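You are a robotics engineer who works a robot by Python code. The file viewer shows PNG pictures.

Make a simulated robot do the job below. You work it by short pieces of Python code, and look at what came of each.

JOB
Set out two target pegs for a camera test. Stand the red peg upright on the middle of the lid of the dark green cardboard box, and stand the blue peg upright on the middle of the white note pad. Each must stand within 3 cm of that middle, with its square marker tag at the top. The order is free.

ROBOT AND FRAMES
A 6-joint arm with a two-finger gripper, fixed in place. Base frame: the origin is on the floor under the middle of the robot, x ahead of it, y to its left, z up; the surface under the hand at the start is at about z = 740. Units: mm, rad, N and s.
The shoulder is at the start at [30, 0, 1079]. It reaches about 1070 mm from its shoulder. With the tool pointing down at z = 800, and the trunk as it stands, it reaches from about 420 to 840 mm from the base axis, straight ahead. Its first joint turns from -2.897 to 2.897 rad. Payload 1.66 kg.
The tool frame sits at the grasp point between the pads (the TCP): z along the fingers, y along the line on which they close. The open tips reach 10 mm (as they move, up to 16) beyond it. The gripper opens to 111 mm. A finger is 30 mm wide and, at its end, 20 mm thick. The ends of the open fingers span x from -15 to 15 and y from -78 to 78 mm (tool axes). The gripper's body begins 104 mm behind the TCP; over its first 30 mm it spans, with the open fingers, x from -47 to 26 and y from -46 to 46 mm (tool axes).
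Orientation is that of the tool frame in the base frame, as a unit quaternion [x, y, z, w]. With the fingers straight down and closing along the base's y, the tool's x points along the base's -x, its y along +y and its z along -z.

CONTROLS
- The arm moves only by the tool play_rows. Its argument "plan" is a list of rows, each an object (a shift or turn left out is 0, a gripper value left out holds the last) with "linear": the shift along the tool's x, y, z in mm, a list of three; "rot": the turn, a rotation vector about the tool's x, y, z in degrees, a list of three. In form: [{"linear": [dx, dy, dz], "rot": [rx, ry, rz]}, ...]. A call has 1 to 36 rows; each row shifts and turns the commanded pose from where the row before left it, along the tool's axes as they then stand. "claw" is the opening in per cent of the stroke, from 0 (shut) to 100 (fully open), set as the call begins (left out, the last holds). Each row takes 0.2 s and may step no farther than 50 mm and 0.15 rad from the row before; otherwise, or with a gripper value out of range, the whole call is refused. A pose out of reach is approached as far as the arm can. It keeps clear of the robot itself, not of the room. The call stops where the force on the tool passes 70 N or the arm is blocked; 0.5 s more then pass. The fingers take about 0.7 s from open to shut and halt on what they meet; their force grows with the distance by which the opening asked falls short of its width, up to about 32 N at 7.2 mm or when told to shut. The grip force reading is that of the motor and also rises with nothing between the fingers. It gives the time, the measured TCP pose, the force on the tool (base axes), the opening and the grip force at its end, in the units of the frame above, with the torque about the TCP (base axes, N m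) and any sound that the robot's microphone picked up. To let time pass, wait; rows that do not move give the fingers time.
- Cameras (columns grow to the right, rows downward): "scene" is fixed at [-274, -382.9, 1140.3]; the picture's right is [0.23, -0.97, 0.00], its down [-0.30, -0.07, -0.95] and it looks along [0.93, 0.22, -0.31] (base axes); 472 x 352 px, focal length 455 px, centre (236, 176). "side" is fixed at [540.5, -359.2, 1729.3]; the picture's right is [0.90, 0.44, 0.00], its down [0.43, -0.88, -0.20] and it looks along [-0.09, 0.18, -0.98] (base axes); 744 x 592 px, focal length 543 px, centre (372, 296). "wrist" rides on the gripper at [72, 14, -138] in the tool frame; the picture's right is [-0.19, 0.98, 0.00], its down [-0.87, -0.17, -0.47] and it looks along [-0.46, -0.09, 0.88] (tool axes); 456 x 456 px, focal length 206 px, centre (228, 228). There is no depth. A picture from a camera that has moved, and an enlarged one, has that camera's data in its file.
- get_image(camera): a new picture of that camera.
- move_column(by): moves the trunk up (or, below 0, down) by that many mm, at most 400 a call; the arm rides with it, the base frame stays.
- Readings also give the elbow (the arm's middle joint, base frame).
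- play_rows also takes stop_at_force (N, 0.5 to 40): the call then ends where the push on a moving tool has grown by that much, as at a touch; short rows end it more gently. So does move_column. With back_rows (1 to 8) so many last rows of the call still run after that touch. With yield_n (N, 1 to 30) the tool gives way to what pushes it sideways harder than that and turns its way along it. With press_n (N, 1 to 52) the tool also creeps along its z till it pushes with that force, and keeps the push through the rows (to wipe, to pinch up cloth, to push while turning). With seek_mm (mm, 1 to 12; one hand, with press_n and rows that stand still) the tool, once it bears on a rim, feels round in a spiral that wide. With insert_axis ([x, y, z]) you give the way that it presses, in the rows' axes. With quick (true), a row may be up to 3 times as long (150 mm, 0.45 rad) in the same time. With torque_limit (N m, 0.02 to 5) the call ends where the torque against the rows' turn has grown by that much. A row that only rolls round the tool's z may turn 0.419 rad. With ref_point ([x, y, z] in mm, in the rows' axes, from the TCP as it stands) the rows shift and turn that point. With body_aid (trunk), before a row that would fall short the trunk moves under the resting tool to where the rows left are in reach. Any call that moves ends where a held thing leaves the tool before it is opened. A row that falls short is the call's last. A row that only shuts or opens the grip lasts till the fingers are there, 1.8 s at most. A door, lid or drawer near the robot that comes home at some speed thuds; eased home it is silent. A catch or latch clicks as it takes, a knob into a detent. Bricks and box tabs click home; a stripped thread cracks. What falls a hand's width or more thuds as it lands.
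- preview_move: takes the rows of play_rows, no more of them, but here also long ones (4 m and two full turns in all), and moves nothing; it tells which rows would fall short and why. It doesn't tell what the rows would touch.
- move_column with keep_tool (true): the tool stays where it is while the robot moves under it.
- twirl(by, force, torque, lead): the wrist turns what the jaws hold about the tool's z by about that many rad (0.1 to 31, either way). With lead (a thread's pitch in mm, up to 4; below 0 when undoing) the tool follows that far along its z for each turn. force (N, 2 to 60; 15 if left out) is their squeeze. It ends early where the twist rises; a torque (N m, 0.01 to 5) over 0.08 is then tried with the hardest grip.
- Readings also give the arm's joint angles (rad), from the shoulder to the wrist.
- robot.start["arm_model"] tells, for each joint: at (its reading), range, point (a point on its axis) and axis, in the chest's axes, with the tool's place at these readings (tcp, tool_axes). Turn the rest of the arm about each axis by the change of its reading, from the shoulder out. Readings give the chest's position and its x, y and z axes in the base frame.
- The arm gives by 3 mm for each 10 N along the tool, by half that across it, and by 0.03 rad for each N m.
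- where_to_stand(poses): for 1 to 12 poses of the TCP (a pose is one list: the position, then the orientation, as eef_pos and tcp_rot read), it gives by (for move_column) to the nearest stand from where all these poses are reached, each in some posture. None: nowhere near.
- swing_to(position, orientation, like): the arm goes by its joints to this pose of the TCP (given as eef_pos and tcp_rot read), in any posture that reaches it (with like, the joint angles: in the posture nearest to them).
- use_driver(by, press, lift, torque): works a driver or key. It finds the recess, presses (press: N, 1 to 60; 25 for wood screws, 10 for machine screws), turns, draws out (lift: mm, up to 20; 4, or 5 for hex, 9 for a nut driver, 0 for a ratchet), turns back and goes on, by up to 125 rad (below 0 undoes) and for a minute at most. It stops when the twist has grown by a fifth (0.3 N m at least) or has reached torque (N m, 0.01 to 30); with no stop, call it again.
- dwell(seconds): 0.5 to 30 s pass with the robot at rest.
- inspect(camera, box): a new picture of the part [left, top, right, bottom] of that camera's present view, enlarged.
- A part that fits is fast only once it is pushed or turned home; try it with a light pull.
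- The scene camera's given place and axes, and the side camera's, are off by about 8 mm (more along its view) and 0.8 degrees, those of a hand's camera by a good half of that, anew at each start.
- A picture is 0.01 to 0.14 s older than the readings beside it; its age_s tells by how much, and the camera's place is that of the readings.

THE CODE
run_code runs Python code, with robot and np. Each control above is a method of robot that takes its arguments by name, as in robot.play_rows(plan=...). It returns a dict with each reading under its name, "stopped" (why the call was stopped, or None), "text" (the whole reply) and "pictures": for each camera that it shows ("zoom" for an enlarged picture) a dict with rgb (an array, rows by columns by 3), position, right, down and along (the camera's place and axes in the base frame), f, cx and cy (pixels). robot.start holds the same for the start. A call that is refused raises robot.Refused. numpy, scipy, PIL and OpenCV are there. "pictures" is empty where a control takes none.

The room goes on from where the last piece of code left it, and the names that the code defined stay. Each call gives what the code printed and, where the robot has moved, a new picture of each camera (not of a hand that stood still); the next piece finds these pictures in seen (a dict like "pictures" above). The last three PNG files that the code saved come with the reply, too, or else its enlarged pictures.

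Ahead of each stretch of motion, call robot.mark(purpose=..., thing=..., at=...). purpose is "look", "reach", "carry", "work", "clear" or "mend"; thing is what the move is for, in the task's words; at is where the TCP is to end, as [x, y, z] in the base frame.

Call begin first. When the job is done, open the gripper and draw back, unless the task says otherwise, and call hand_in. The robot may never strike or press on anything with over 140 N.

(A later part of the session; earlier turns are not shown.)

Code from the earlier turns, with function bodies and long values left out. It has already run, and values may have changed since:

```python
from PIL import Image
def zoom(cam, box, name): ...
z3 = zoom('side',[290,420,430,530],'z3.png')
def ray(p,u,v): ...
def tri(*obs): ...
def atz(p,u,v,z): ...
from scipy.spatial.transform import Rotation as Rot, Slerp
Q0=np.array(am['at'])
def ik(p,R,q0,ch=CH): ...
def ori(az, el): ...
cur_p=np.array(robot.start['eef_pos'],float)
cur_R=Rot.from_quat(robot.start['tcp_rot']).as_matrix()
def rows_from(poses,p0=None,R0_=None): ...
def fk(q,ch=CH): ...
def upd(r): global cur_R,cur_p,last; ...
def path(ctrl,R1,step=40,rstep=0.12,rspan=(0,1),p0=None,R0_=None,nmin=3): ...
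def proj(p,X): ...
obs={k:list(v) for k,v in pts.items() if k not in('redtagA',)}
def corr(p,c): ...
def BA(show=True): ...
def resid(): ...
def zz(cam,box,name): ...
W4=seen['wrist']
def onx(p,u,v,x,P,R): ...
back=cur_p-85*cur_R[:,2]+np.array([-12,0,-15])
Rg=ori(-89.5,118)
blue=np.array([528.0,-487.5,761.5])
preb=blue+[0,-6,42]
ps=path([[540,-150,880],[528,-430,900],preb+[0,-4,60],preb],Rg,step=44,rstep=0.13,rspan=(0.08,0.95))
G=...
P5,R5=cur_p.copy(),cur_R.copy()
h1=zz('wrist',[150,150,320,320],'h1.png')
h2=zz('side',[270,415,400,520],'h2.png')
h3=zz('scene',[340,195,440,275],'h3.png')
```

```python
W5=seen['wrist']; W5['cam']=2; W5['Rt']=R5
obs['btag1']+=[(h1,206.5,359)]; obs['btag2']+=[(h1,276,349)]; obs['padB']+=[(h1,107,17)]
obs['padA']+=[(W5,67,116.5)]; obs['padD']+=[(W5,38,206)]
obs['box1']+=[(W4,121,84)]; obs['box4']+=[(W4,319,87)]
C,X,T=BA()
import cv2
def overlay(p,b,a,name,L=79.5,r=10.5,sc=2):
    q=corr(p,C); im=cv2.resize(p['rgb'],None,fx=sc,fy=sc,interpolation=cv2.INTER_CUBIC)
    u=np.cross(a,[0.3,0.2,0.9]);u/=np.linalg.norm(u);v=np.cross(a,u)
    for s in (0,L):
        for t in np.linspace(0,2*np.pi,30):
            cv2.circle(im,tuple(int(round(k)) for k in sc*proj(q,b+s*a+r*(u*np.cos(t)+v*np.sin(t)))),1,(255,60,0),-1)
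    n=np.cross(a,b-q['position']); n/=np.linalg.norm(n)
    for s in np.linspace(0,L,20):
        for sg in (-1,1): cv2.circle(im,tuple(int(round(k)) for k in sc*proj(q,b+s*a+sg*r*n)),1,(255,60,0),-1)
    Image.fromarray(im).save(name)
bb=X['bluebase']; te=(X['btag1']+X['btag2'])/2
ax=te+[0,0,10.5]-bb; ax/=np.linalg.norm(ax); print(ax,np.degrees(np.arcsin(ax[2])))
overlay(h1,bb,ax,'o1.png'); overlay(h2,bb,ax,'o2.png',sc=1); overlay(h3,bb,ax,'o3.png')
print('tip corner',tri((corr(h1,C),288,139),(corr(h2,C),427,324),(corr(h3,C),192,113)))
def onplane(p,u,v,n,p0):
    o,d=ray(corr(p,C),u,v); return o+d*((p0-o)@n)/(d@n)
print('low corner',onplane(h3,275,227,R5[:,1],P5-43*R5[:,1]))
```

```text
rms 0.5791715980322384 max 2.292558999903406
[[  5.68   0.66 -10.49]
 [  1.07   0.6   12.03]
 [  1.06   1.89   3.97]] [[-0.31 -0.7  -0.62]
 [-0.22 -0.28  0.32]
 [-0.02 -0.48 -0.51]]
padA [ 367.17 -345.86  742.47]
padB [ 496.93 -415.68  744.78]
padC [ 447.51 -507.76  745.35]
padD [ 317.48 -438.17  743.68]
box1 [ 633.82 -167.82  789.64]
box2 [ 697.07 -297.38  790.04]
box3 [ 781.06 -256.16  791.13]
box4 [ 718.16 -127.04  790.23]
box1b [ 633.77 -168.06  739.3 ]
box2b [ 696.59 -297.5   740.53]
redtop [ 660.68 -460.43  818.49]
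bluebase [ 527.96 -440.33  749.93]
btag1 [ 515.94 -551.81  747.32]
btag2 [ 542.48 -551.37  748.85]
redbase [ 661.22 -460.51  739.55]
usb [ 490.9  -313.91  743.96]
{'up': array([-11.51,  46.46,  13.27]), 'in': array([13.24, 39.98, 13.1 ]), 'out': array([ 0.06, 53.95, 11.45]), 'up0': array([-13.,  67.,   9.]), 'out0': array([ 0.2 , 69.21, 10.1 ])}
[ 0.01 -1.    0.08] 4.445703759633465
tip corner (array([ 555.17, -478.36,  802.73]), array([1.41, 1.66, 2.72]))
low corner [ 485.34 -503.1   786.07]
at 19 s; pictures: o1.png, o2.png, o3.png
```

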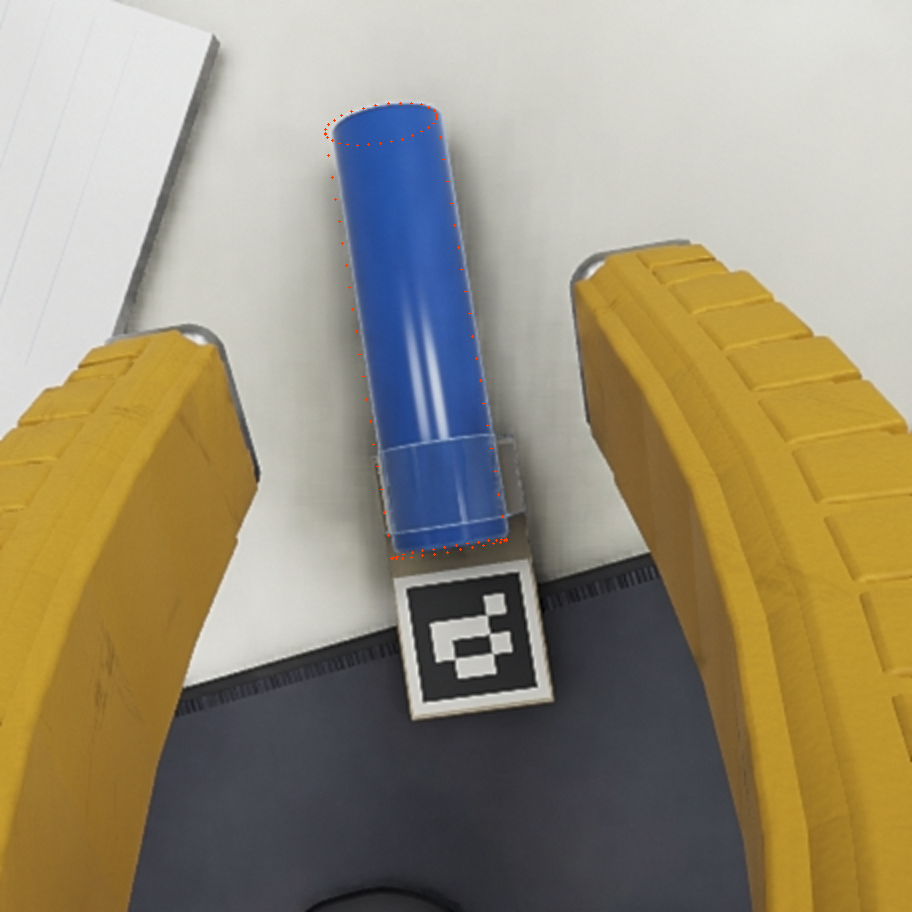

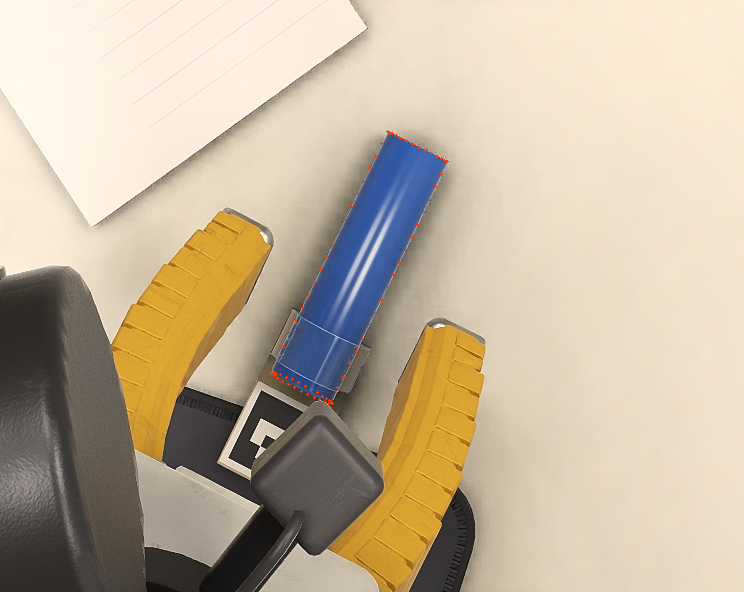

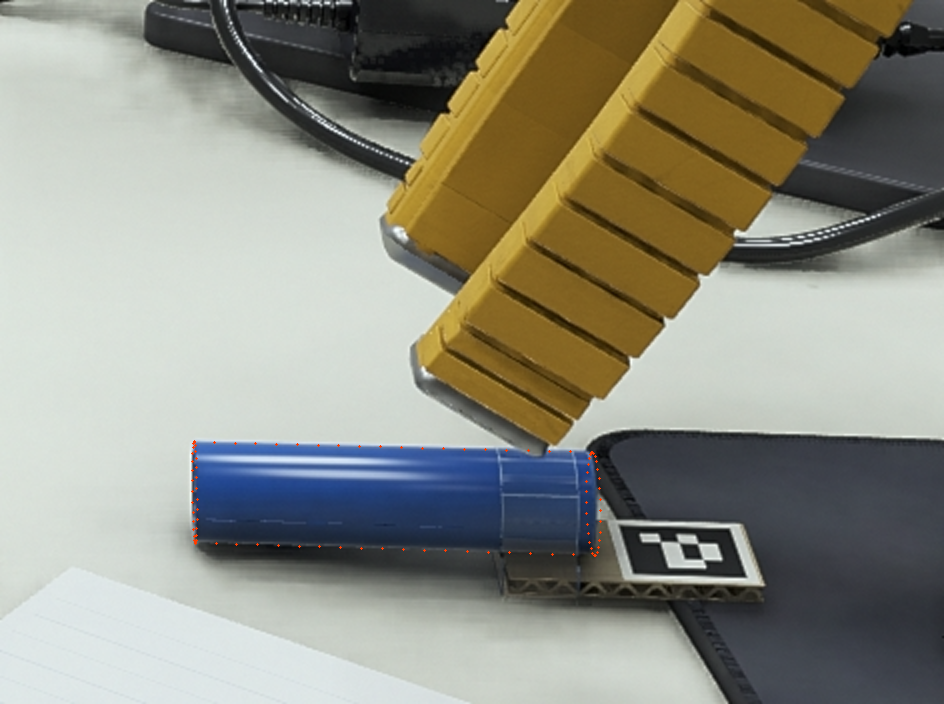

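```python
blue=np.array([528.7,-486.0,761.3])
ps=path([blue+[0,0,20],blue],cur_R,step=12)
upd(robot.play_rows(plan=rows_from(ps),stop_at_force=6))
P6,R6=cur_p.copy(),cur_R.copy()
i1=zz('wrist',[150,130,320,320],'i1.png')
i2=zz('side',[270,415,400,520],'i2.png')
i3=zz('scene',[340,195,440,275],'i3.png')
print(R6.T@(bb+40*ax-P6),R6.T@ax)
```

```text
{'stopped': None, 'time': 21.0, 'eef_pos': [527.1, -485.3, 762.2], 'tcp_rot': [0.685, 0.688, 0.167, -0.173], 'contact_force': [-0.3, 0.2, 0.9], 'moment': [-0.01, -0.01, -0.01], 'opening': 50.2, 'grasp_force': 1.5, 'joint angles': [0.878, 1.428, 0.0, 2.016, 0.319, 1.946, 0.749], 'chest position': [1.0, 0.4, 1078.2]}
[ 0.22  1.4  10.47] [-0.85  0.   -0.53]
at 21 s; pictures: scene, wrist, side, i1.png, i2.png, i3.png
```

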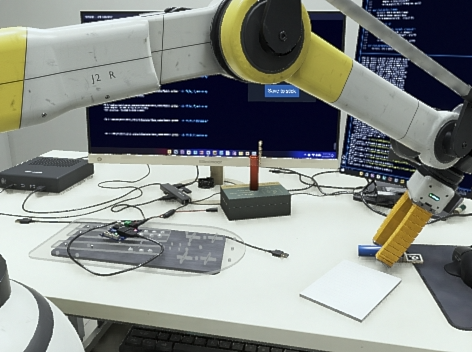

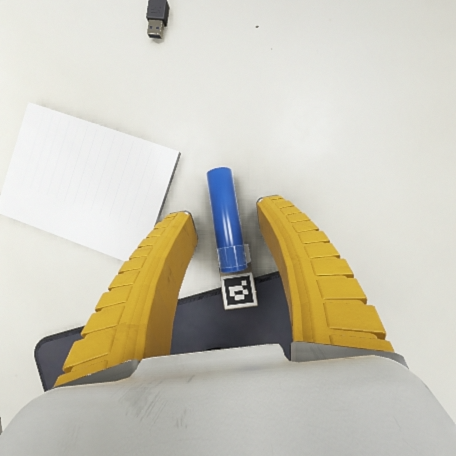

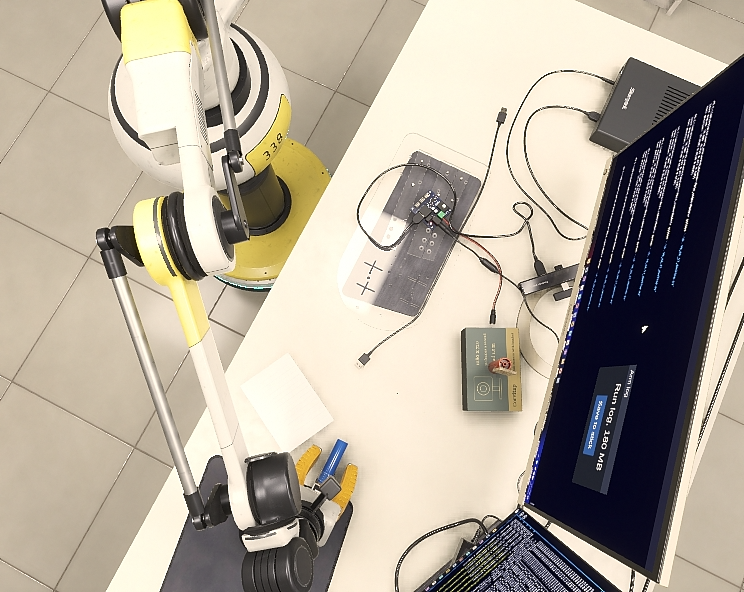

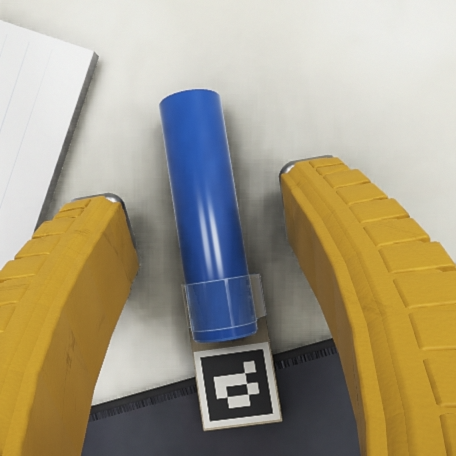

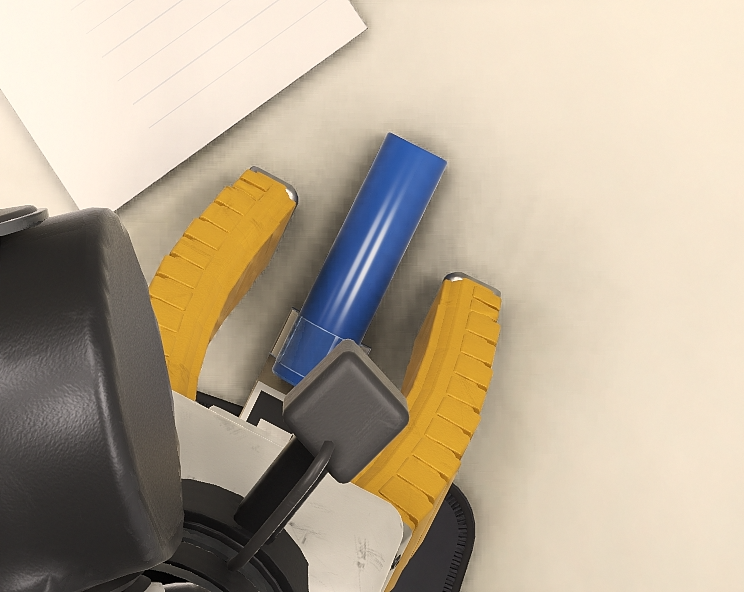

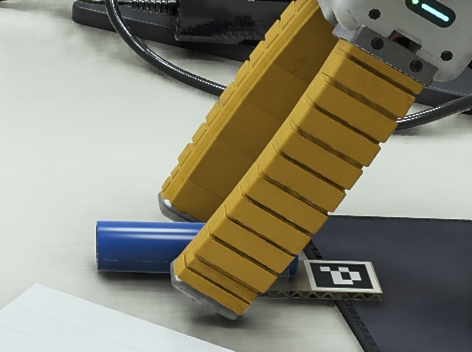

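```python
upd(robot.play_rows(plan=rows_from([(cur_p+[1.0,0,-0.8],cur_R)])+[{},{},{}],claw=12))
P7,R7=cur_p.copy(),cur_R.copy()
j1=zz('wrist',[150,130,320,320],'j1.png')
j2=zz('side',[270,415,400,520],'j2.png')
j3=zz('scene',[340,195,440,275],'j3.png')
overlay(j1,bb,ax,'o1.png'); overlay(j2,bb,ax,'o2.png',sc=1); overlay(j3,bb,ax,'o3.png')
```

```text
{'stopped': None, 'time': 22.3, 'eef_pos': [528.4, -484.8, 760.5], 'tcp_rot': [0.685, 0.688, 0.168, -0.172], 'contact_force': [0.0, 0.1, -0.7], 'moment': [-0.04, 0.0, -0.01], 'opening': 17.9, 'grasp_force': 15.1, 'joint angles': [0.876, 1.433, 0.0, 2.014, 0.319, 1.944, 0.75], 'chest position': [1.0, 0.5, 1078.2]}
at 22 s; pictures: scene, wrist, side, o1.png, o2.png, o3.png
```

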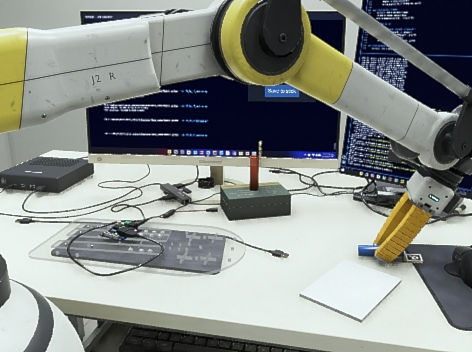

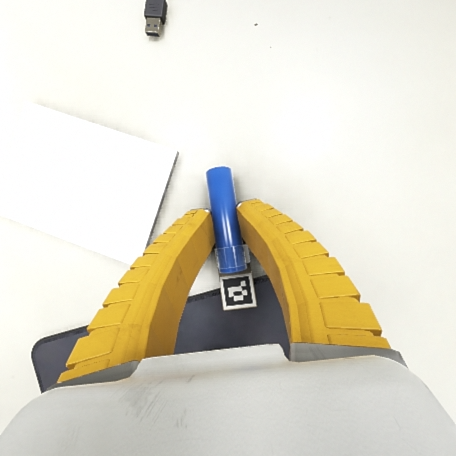

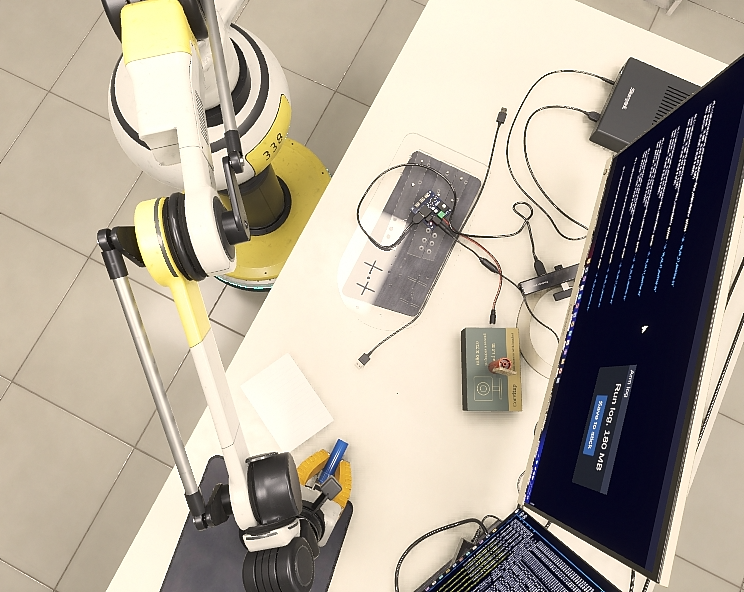

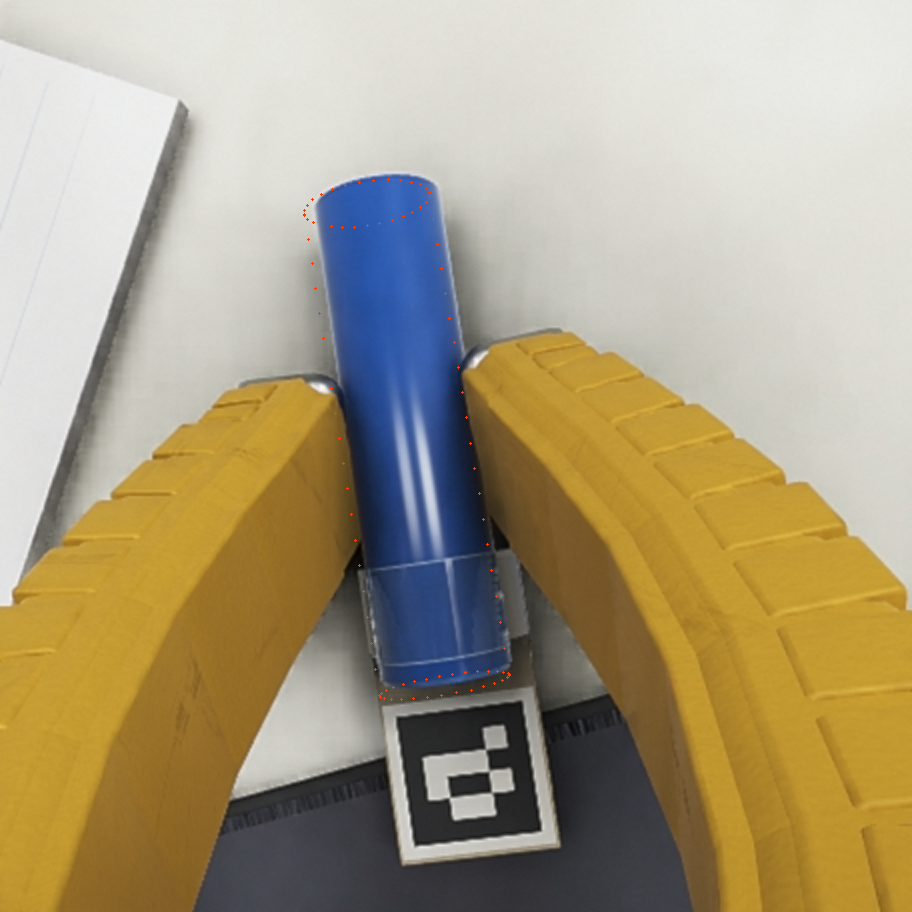

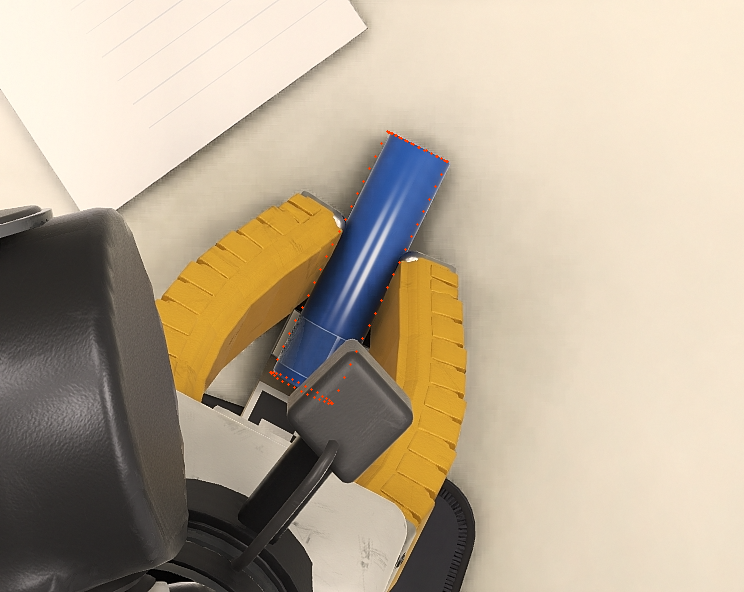

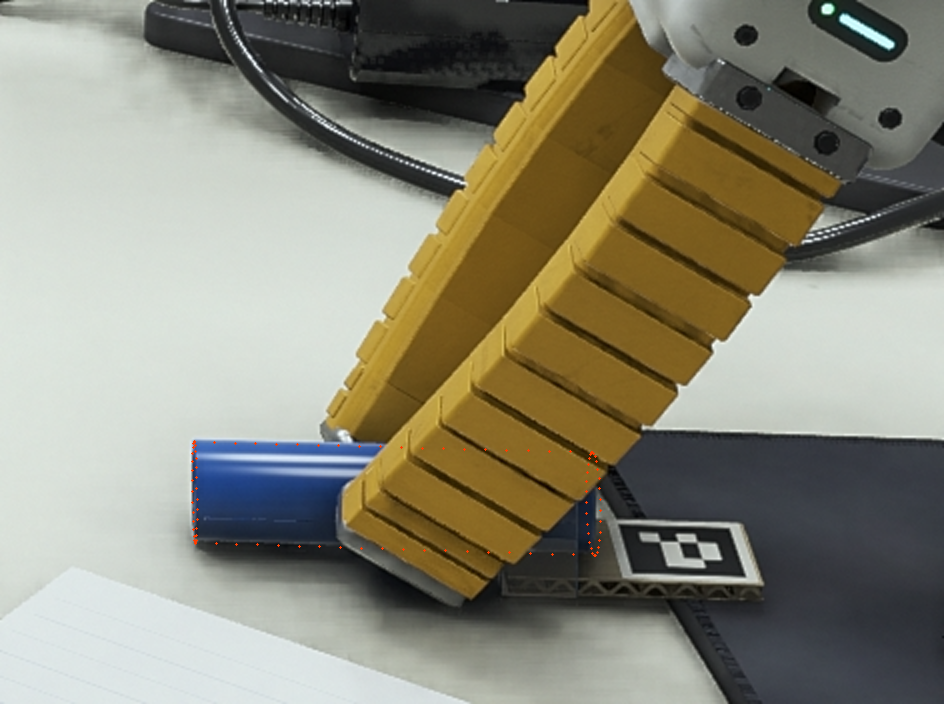

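```python
a_t=R7.T@ax; print(a_t); a_t[1]=0; a_t/=np.linalg.norm(a_t)
b_t=R7.T@(bb+[0.7,0,0]-P7); print(b_t)
el=np.degrees(np.arcsin(-a_t[2])); print(el)
padc=np.mean([X['pad'+k] for k in 'ABCD'],axis=0); padc[2]=745; print(padc)
Rp=ori(-120,el); print(Rp@a_t)
placeb=padc-Rp@b_t; print(placeb,ik(placeb,Rp,Q0))
ps=path([cur_p+[0,0,105],placeb+[0,0,85],placeb+[0,0,14]],Rp,step=30,rstep=0.135,rspan=(0.12,0.93))
for p,R in ps:
    g=p+G@R.T
    print(p,round(g[:,2].min()),(p+R@b_t)[2].round(),ik(p,R,Q0)[0])
print(len(ps),robot.preview_move(plan=rows_from(ps+[(placeb-[0,0,4],Rp)]))['text'])
```

```text
[-0.85  0.01 -0.53]
[34.4   0.55 30.1 ]
32.26495572519202
[ 407.27 -426.87  745.  ]
[-0. -0.  1.]
[ 410.34 -420.46  790.15] (array([ 0.46,  1.09,  0.  ,  2.82, -1.01,  1.63,  1.61]), np.float64(2.60624972277782e-13))
[ 528.35 -484.77  764.33] 743 754.0 [0.88 1.42 0.   2.02 0.32 1.94 0.75]
[ 528.04 -484.61  770.31] 749 760.0 [0.88 1.41 0.   2.01 0.32 1.94 0.75]
[ 527.2  -484.15  778.17] 757 768.0 [0.88 1.39 0.   2.01 0.32 1.94 0.75]
[ 525.47 -483.21  787.56] 766 776.0 [0.88 1.35 0.   2.02 0.31 1.93 0.75]
[ 522.46 -481.56  798.04] 776 783.0 [0.86 1.25 0.   2.07 0.24 1.87 0.78]
[ 517.79 -479.02  809.05] 787 789.0 [0.84 1.16 0.   2.12 0.16 1.8  0.82]
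[ 511.21 -475.43  819.9 ] 798 796.0 [0.81 1.07 0.   2.16 0.07 1.73 0.88]
[ 502.69 -470.79  829.86] 809 801.0 [ 0.78  0.99  0.    2.21 -0.02  1.67  0.94]
[ 492.44 -465.2   838.26] 816 805.0 [ 0.74  0.92  0.    2.26 -0.13  1.61  1.01]
[ 480.86 -458.89  844.59] 820 808.0 [ 0.7   0.87  0.    2.31 -0.24  1.57  1.1 ]
[ 468.49 -452.15  848.52] 823 809.0 [ 0.66  0.83  0.    2.37 -0.36  1.54  1.19]
[ 455.92 -445.3   849.85] 824 808.0 [ 0.62  0.81  0.    2.44 -0.48  1.53  1.27]
[ 443.78 -438.68  848.47] 823 804.0 [ 0.58  0.82  0.    2.51 -0.59  1.53  1.36]
[ 432.77 -432.68  844.42] 819 799.0 [ 0.54  0.84  0.    2.58 -0.71  1.54  1.44]
[ 423.67 -427.72  837.98] 814 792.0 [ 0.51  0.88  0.    2.65 -0.81  1.57  1.5 ]
[ 417.08 -424.13  829.93] 807 784.0 [ 0.48  0.94  0.    2.72 -0.9   1.59  1.55]
[ 413.09 -421.96  821.51] 800 776.0 [ 0.46  1.    0.    2.76 -0.98  1.62  1.6 ]
[ 411.15 -420.9   813.92] 793 769.0 [ 0.46  1.03  0.    2.79 -1.01  1.63  1.61]
[ 410.46 -420.52  807.98] 787 763.0 [ 0.46  1.04  0.    2.8  -1.01  1.63  1.61]
[ 410.34 -420.46  804.15] 783 759.0 [ 0.46  1.05  0.    2.8  -1.01  1.63  1.61]
20 every row is in reach
at 22 s; pictures: scene, wrist, side
```

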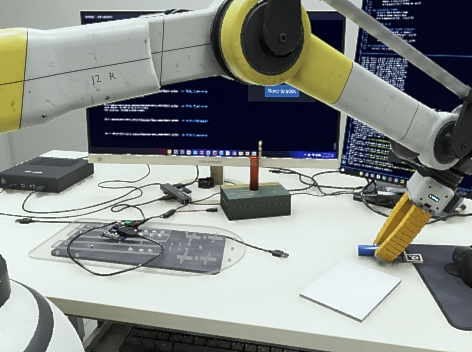

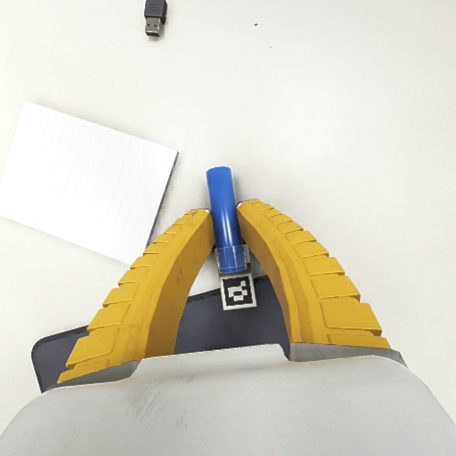

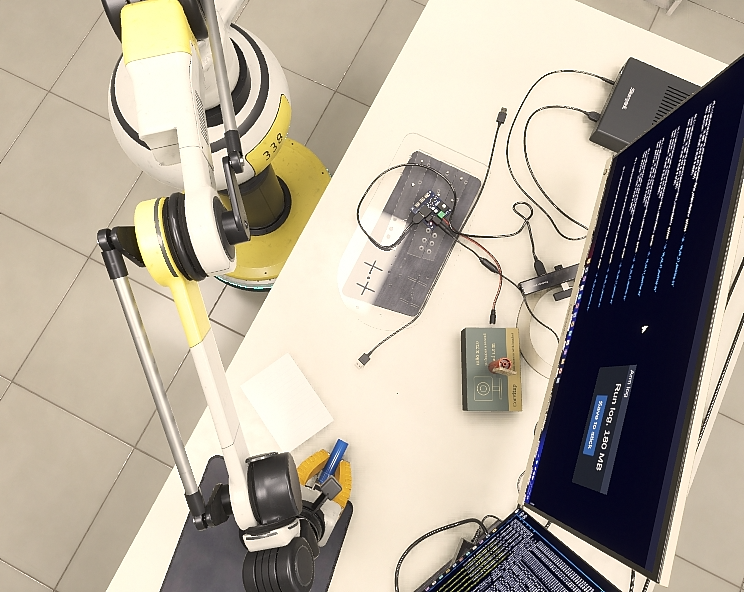

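```python
robot.mark(purpose='carry',thing='blue peg',at=[float(v) for v in placeb])
upd(robot.play_rows(plan=rows_from(ps)))
print(np.degrees(Rot.from_matrix(cur_R.T@Rp).as_rotvec()))
P8,R8=cur_p.copy(),cur_R.copy()
k1=zz('wrist',[150,130,320,320],'k1.png')
k2=zz('side',[225,350,355,455],'k2.png')
k3=zz('scene',[285,200,420,300],'k3.png')
b8=P8+R8@b_t; a8=R8@a_t; print(b8,a8*57.3)
overlay(k1,b8,a8,'o1.png'); overlay(k2,b8,a8,'o2.png',sc=1); overlay(k3,b8,a8,'o3.png')
```

```text
{'stopped': None, 'time': 26.7, 'eef_pos': [410.3, -421.7, 804.5], 'tcp_rot': [0.758, 0.439, -0.417, 0.24], 'contact_force': [0.1, 0.3, -0.6], 'moment': [-0.03, 0.03, -0.02], 'opening': 17.9, 'grasp_force': 15.0, 'joint angles': [0.457, 1.052, 0.0, 2.798, -1.004, 1.627, 1.604], 'chest position': [1.1, 0.4, 1078.2]}
[-0.   -0.18  0.16]
[ 407.22 -427.94  759.32] [ 0.03 -0.22 57.3 ]
at 27 s; pictures: scene, wrist, side, o1.png, o2.png, o3.png
```

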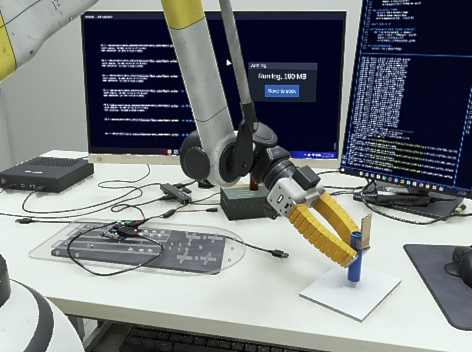

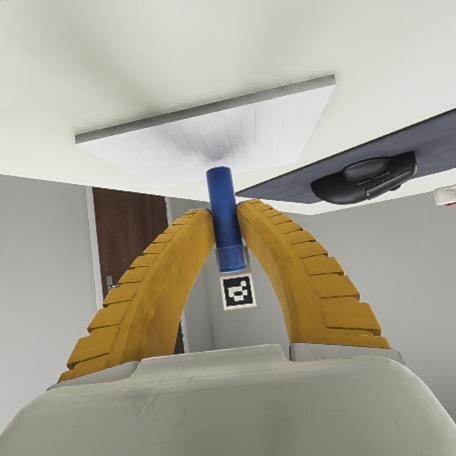

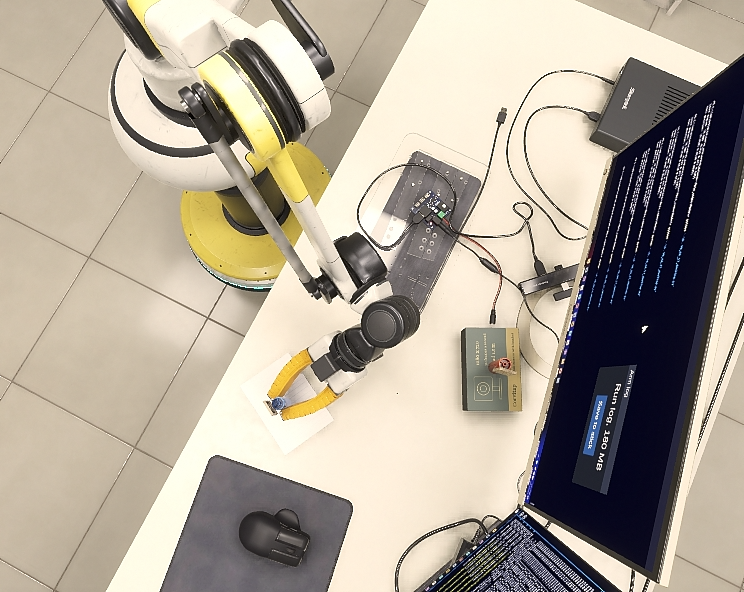

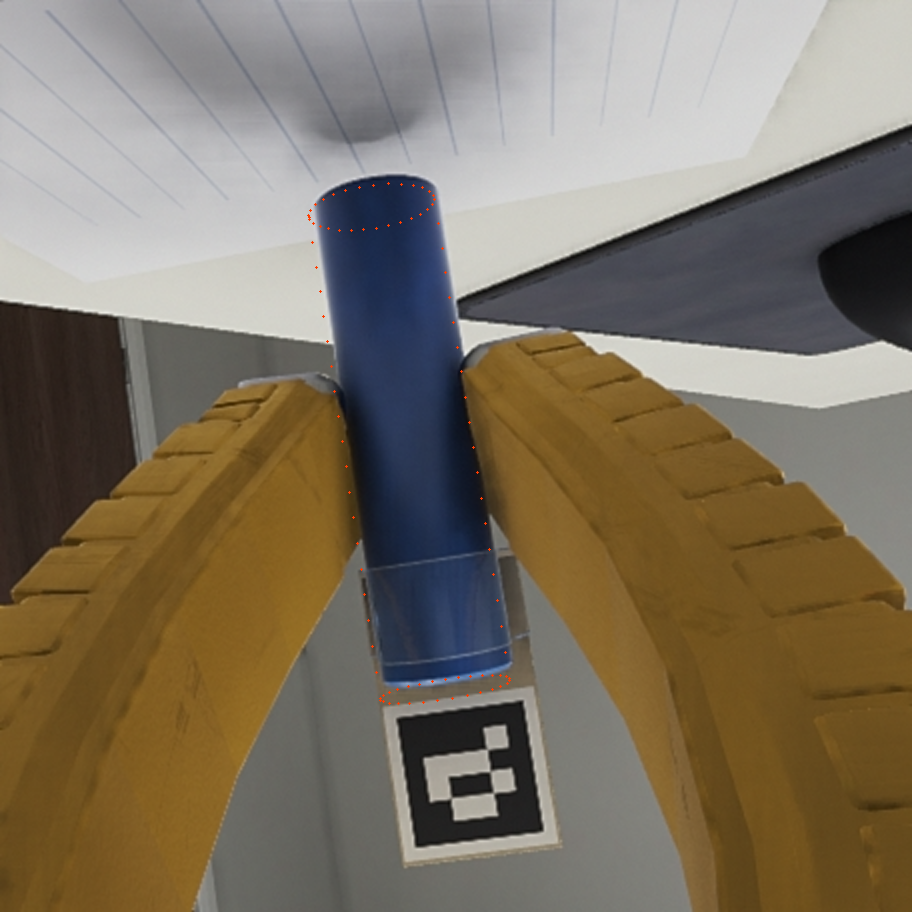

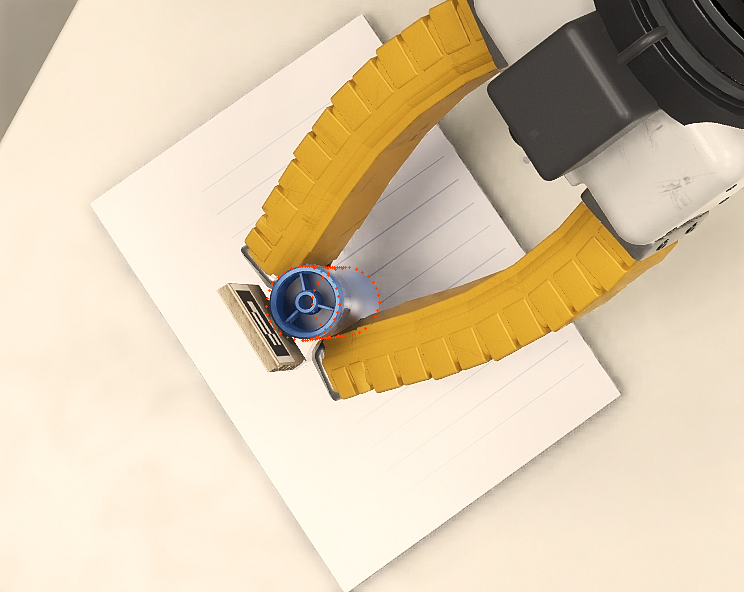

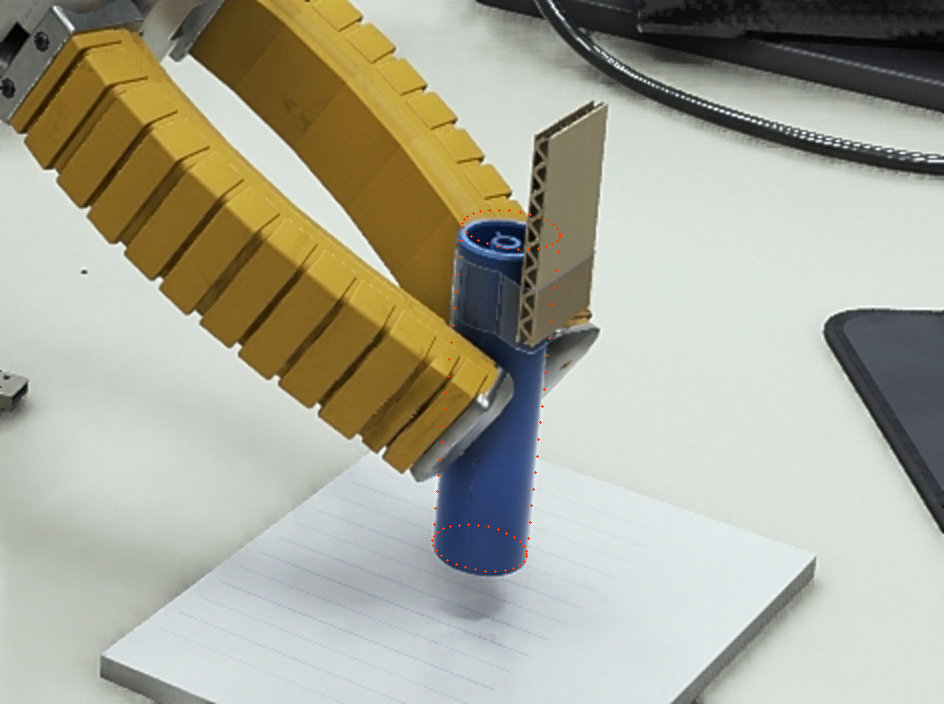

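```python
zs=np.cumsum([4,3.5,2.5,1.2,1,0.8,0.8,0.7,0.7,0.7,0.7,0.7])
ps=[(cur_p-[0,0,z],cur_R) for z in zs]
r=robot.play_rows(plan=rows_from(ps),stop_at_force=3); upd(r)
l1=zz('wrist',[150,130,320,320],'l1.png')
l2=zz('side',[225,350,355,455],'l2.png')
l3=zz('scene',[305,210,405,300],'l3.png')
```

```text
{'stopped': "stopped in row 9: the force on the tool changed by as much as was asked; the commanded pose now lies on the row's line, as far along as the tool got", 'time': 28.9, 'eef_pos': [410.6, -420.9, 792.5], 'tcp_rot': [0.759, 0.44, -0.416, 0.239], 'contact_force': [-0.5, 0.1, 0.2], 'moment': [0.03, -0.03, -0.01], 'opening': 17.9, 'grasp_force': 15.9, 'joint angles': [0.456, 1.082, 0.0, 2.817, -1.002, 1.628, 1.604], 'chest position': [1.0, 0.5, 1078.2]}
at 29 s; pictures: scene, wrist, side, l1.png, l2.png, l3.png
```

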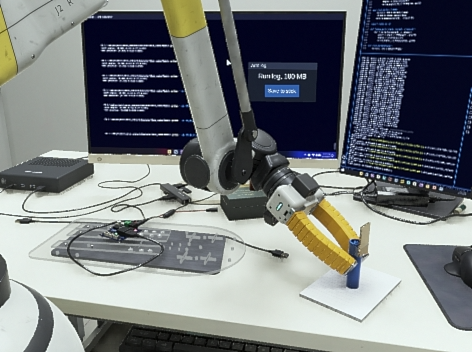

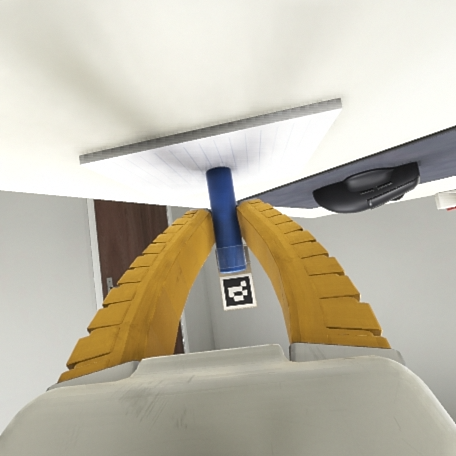

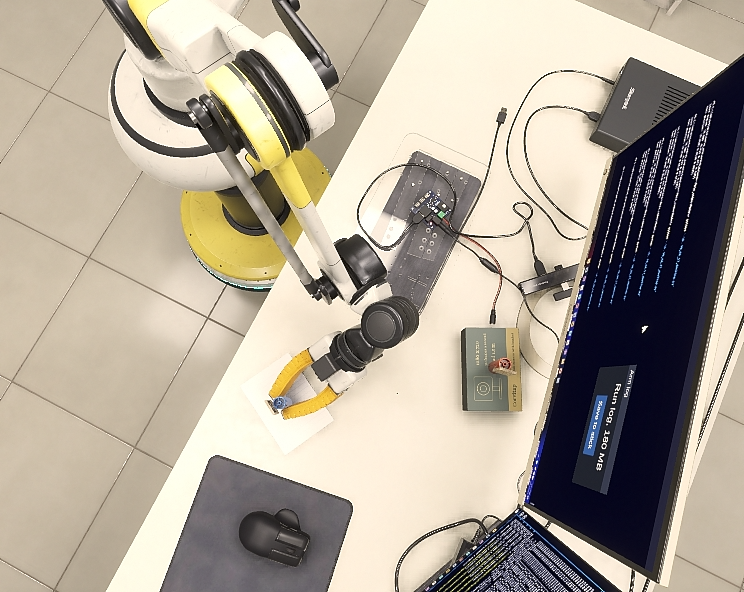

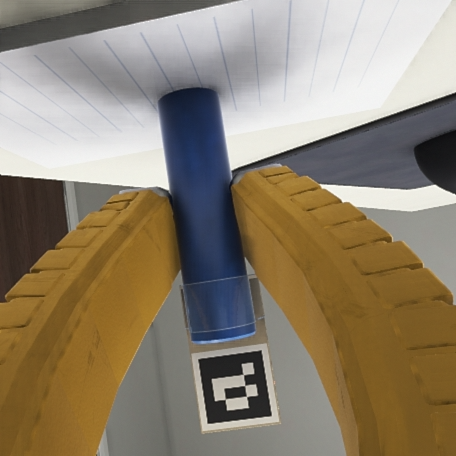

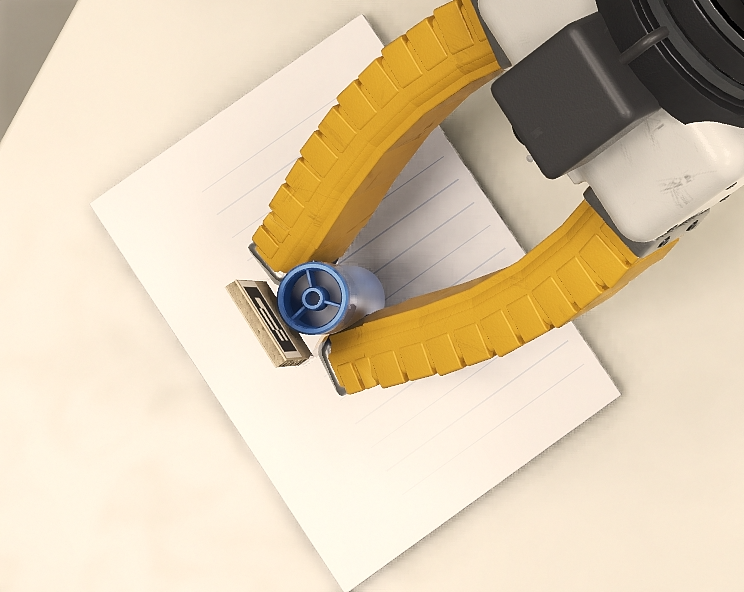

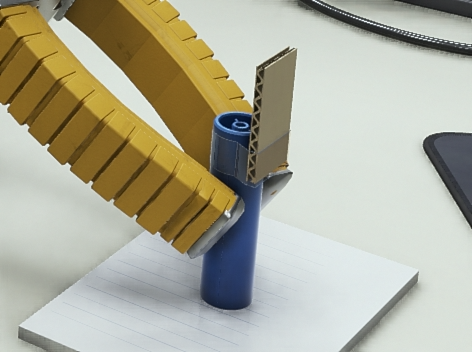

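```python
m1=zz('scene',[323,252,383,312],'m1.png')
m2=zz('wrist',[180,130,256,206],'m2.png')
top=tri((corr(l2,C),313,298),(corr(l3,C),240,124)); print(top)
# pad plane from its corners, under the peg
Pd=np.array([X['pad'+k] for k in 'ABCD']); co=np.linalg.lstsq(np.c_[Pd[:,:2],np.ones(4)],Pd[:,2],rcond=None)[0]
zp=np.r_[top[0][:2],1]@co; print(zp,top[0][2]-zp)
print('blue length lying',onplane(z3,176,338,np.array([0,0,1.]),np.array([0,0,756.]))-bb)
overlay(m1,np.r_[top[0][:2],zp],np.array([0,0,1.]),'o3.png',L=top[0][2]-zp)
```

```text
(array([ 407.  , -426.73,  822.91]), array([0.16, 0.16]))
744.0660584589834 78.84152552357511
blue length lying [  1.35 -77.64   6.07]
at 29 s; pictures: m1.png, m2.png, o3.png
```

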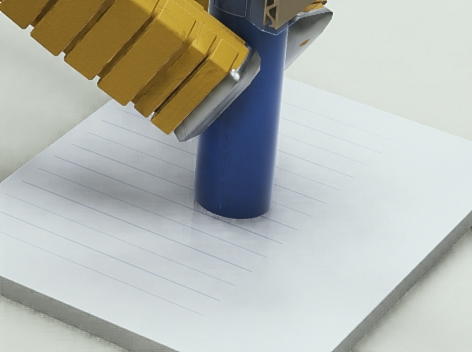

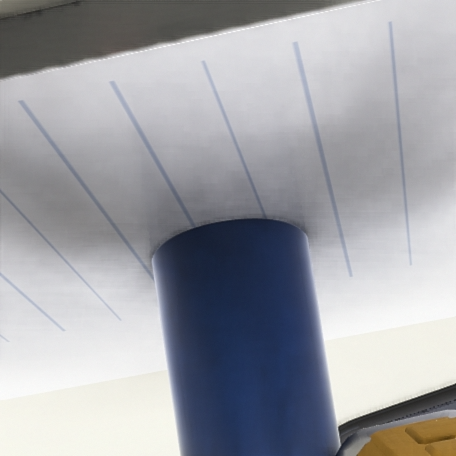

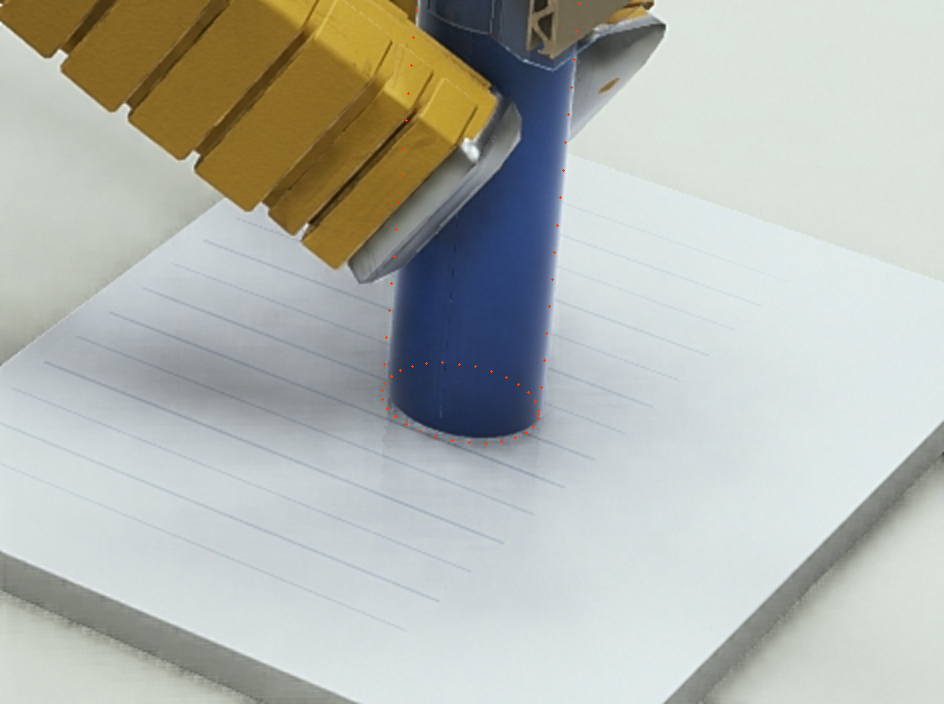

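```python
back=cur_p-95*cur_R[:,2]+np.array([0,0,75])
print(robot.preview_move(plan=rows_from(path([cur_p-75*cur_R[:,2],back],cur_R,step=28)))['text'])
robot.mark(purpose='clear',thing='blue peg',at=[float(v) for v in back])
upd(robot.play_rows(plan=rows_from([(cur_p-[0,0,0.6],cur_R)])+[{},{},{}],claw=70))
if last['opening']>65:
    upd(robot.play_rows(plan=rows_from(path([cur_p-75*cur_R[:,2],back],cur_R,step=28))))
    print(last['text'])
n1=zz('side',[225,350,355,455],'n1.png')
n2=zz('side',[430,315,560,420],'n2.png')
n3=zz('scene',[205,130,445,330],'n3.png')
```

```text
every row is in reach
{'stopped': None, 'time': 30.7, 'eef_pos': [410.6, -420.9, 792.4], 'tcp_rot': [0.759, 0.44, -0.416, 0.239], 'contact_force': [-0.2, 0.9, -0.2], 'moment': [-0.02, 0.03, 0.03], 'opening': 77.5, 'grasp_force': 0.5, 'joint angles': [0.456, 1.082, 0.0, 2.817, -1.002, 1.628, 1.604], 'chest position': [1.0, 0.5, 1078.2]}
{'stopped': None, 'time': 32.8, 'eef_pos': [450.2, -352.5, 919.3], 'tcp_rot': [0.759, 0.44, -0.416, 0.239], 'contact_force': [0.0, -0.3, -0.1], 'moment': [0.0, 0.0, 0.02], 'opening': 77.5, 'grasp_force': 1.1, 'joint angles': [0.312, 0.784, 0.0, 2.567, -0.991, 1.747, 1.682], 'chest position': [1.1, 0.5, 1078.1]}
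time: 32.8
eef_pos: [450.2, -352.5, 919.3]
tcp_rot: [0.759, 0.44, -0.416, 0.239]
contact_force: [0.0, -0.3, -0.1]
moment: [0.0, 0.0, 0.02]
opening: 77.5
grasp_force: 1.1
joint angles: [0.312, 0.784, 0.0, 2.567, -0.991, 1.747, 1.682]
elbow: [281.3, -81.6, 1347.0]
joints allow a turn about the tool's z of: [1.222, -4.538]
trunk travel left (down, up): [-76.0, 514.0]
chest position: [1.1, 0.5, 1078.1]
chest axes: [[1.0, 0.0, -0.0001], [0.0, 1.0, 0.0], [0.0001, 0.0, 1.0]]
at 33 s; pictures: scene, wrist, side, n1.png, n2.png, n3.png
```

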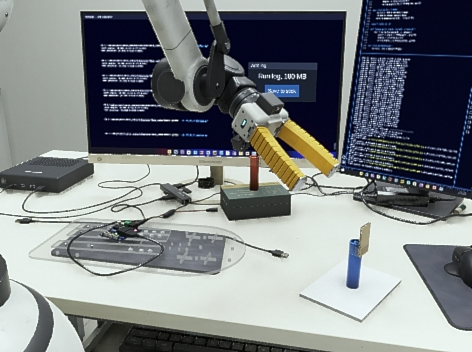

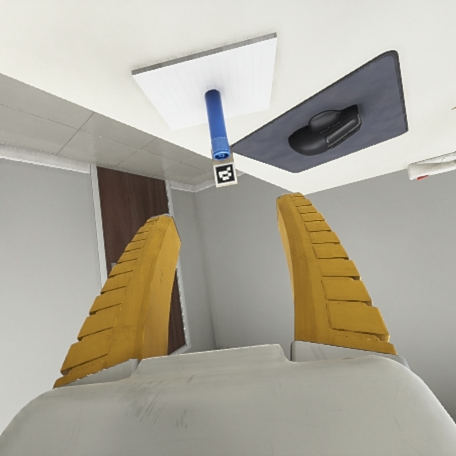

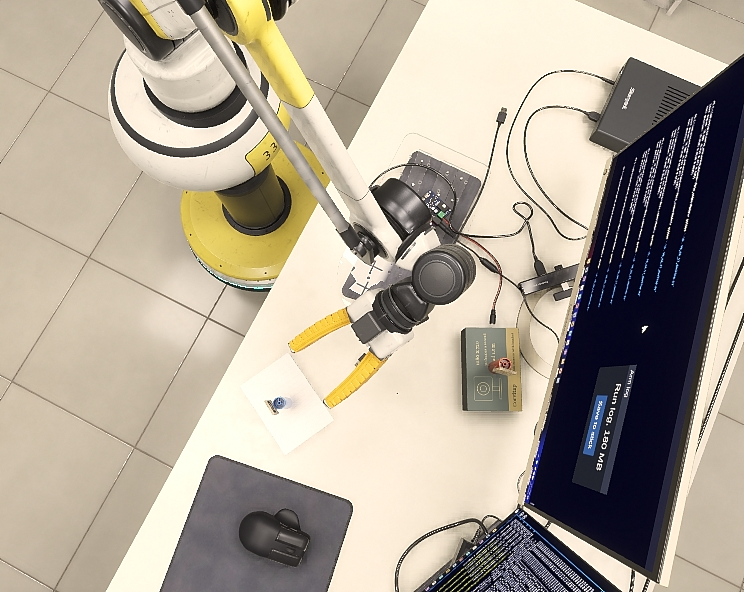

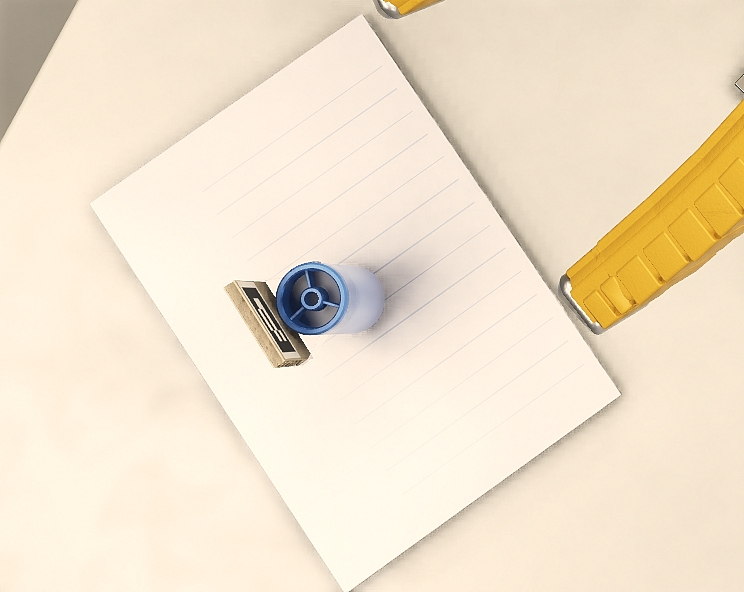

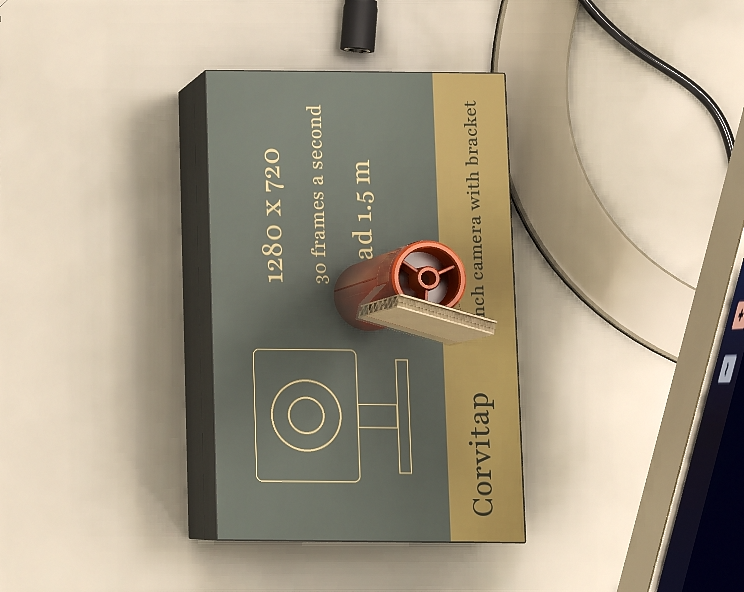

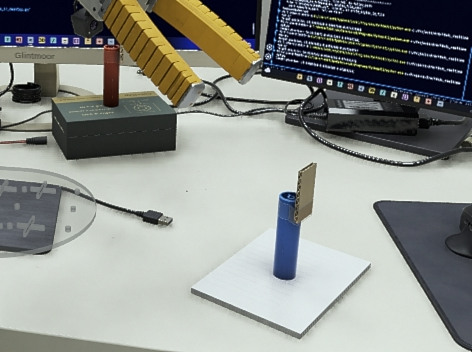

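```python
q=corr(n2,C); bc=np.mean([atz(q,u,v,790) for u,v in ((205,70),(505,73),(526,542),(217,540))],axis=0)
print('red off',(atz(q,428,278,868.5)-bc)[:2])
q=corr(n1,C); pc=np.mean([atz(q,u,v,744.5) for u,v in ((90,205),(620,394))],axis=0)
print('blue off',(atz(q,312,298,822.5)-pc)[:2])
```

```text
red off [-0.06  2.51]
blue off [-0.55  0.17]
at 33 s; pictures: none, as the robot has not moved
```

Request:
hand_in()

```text
Handed in.
```

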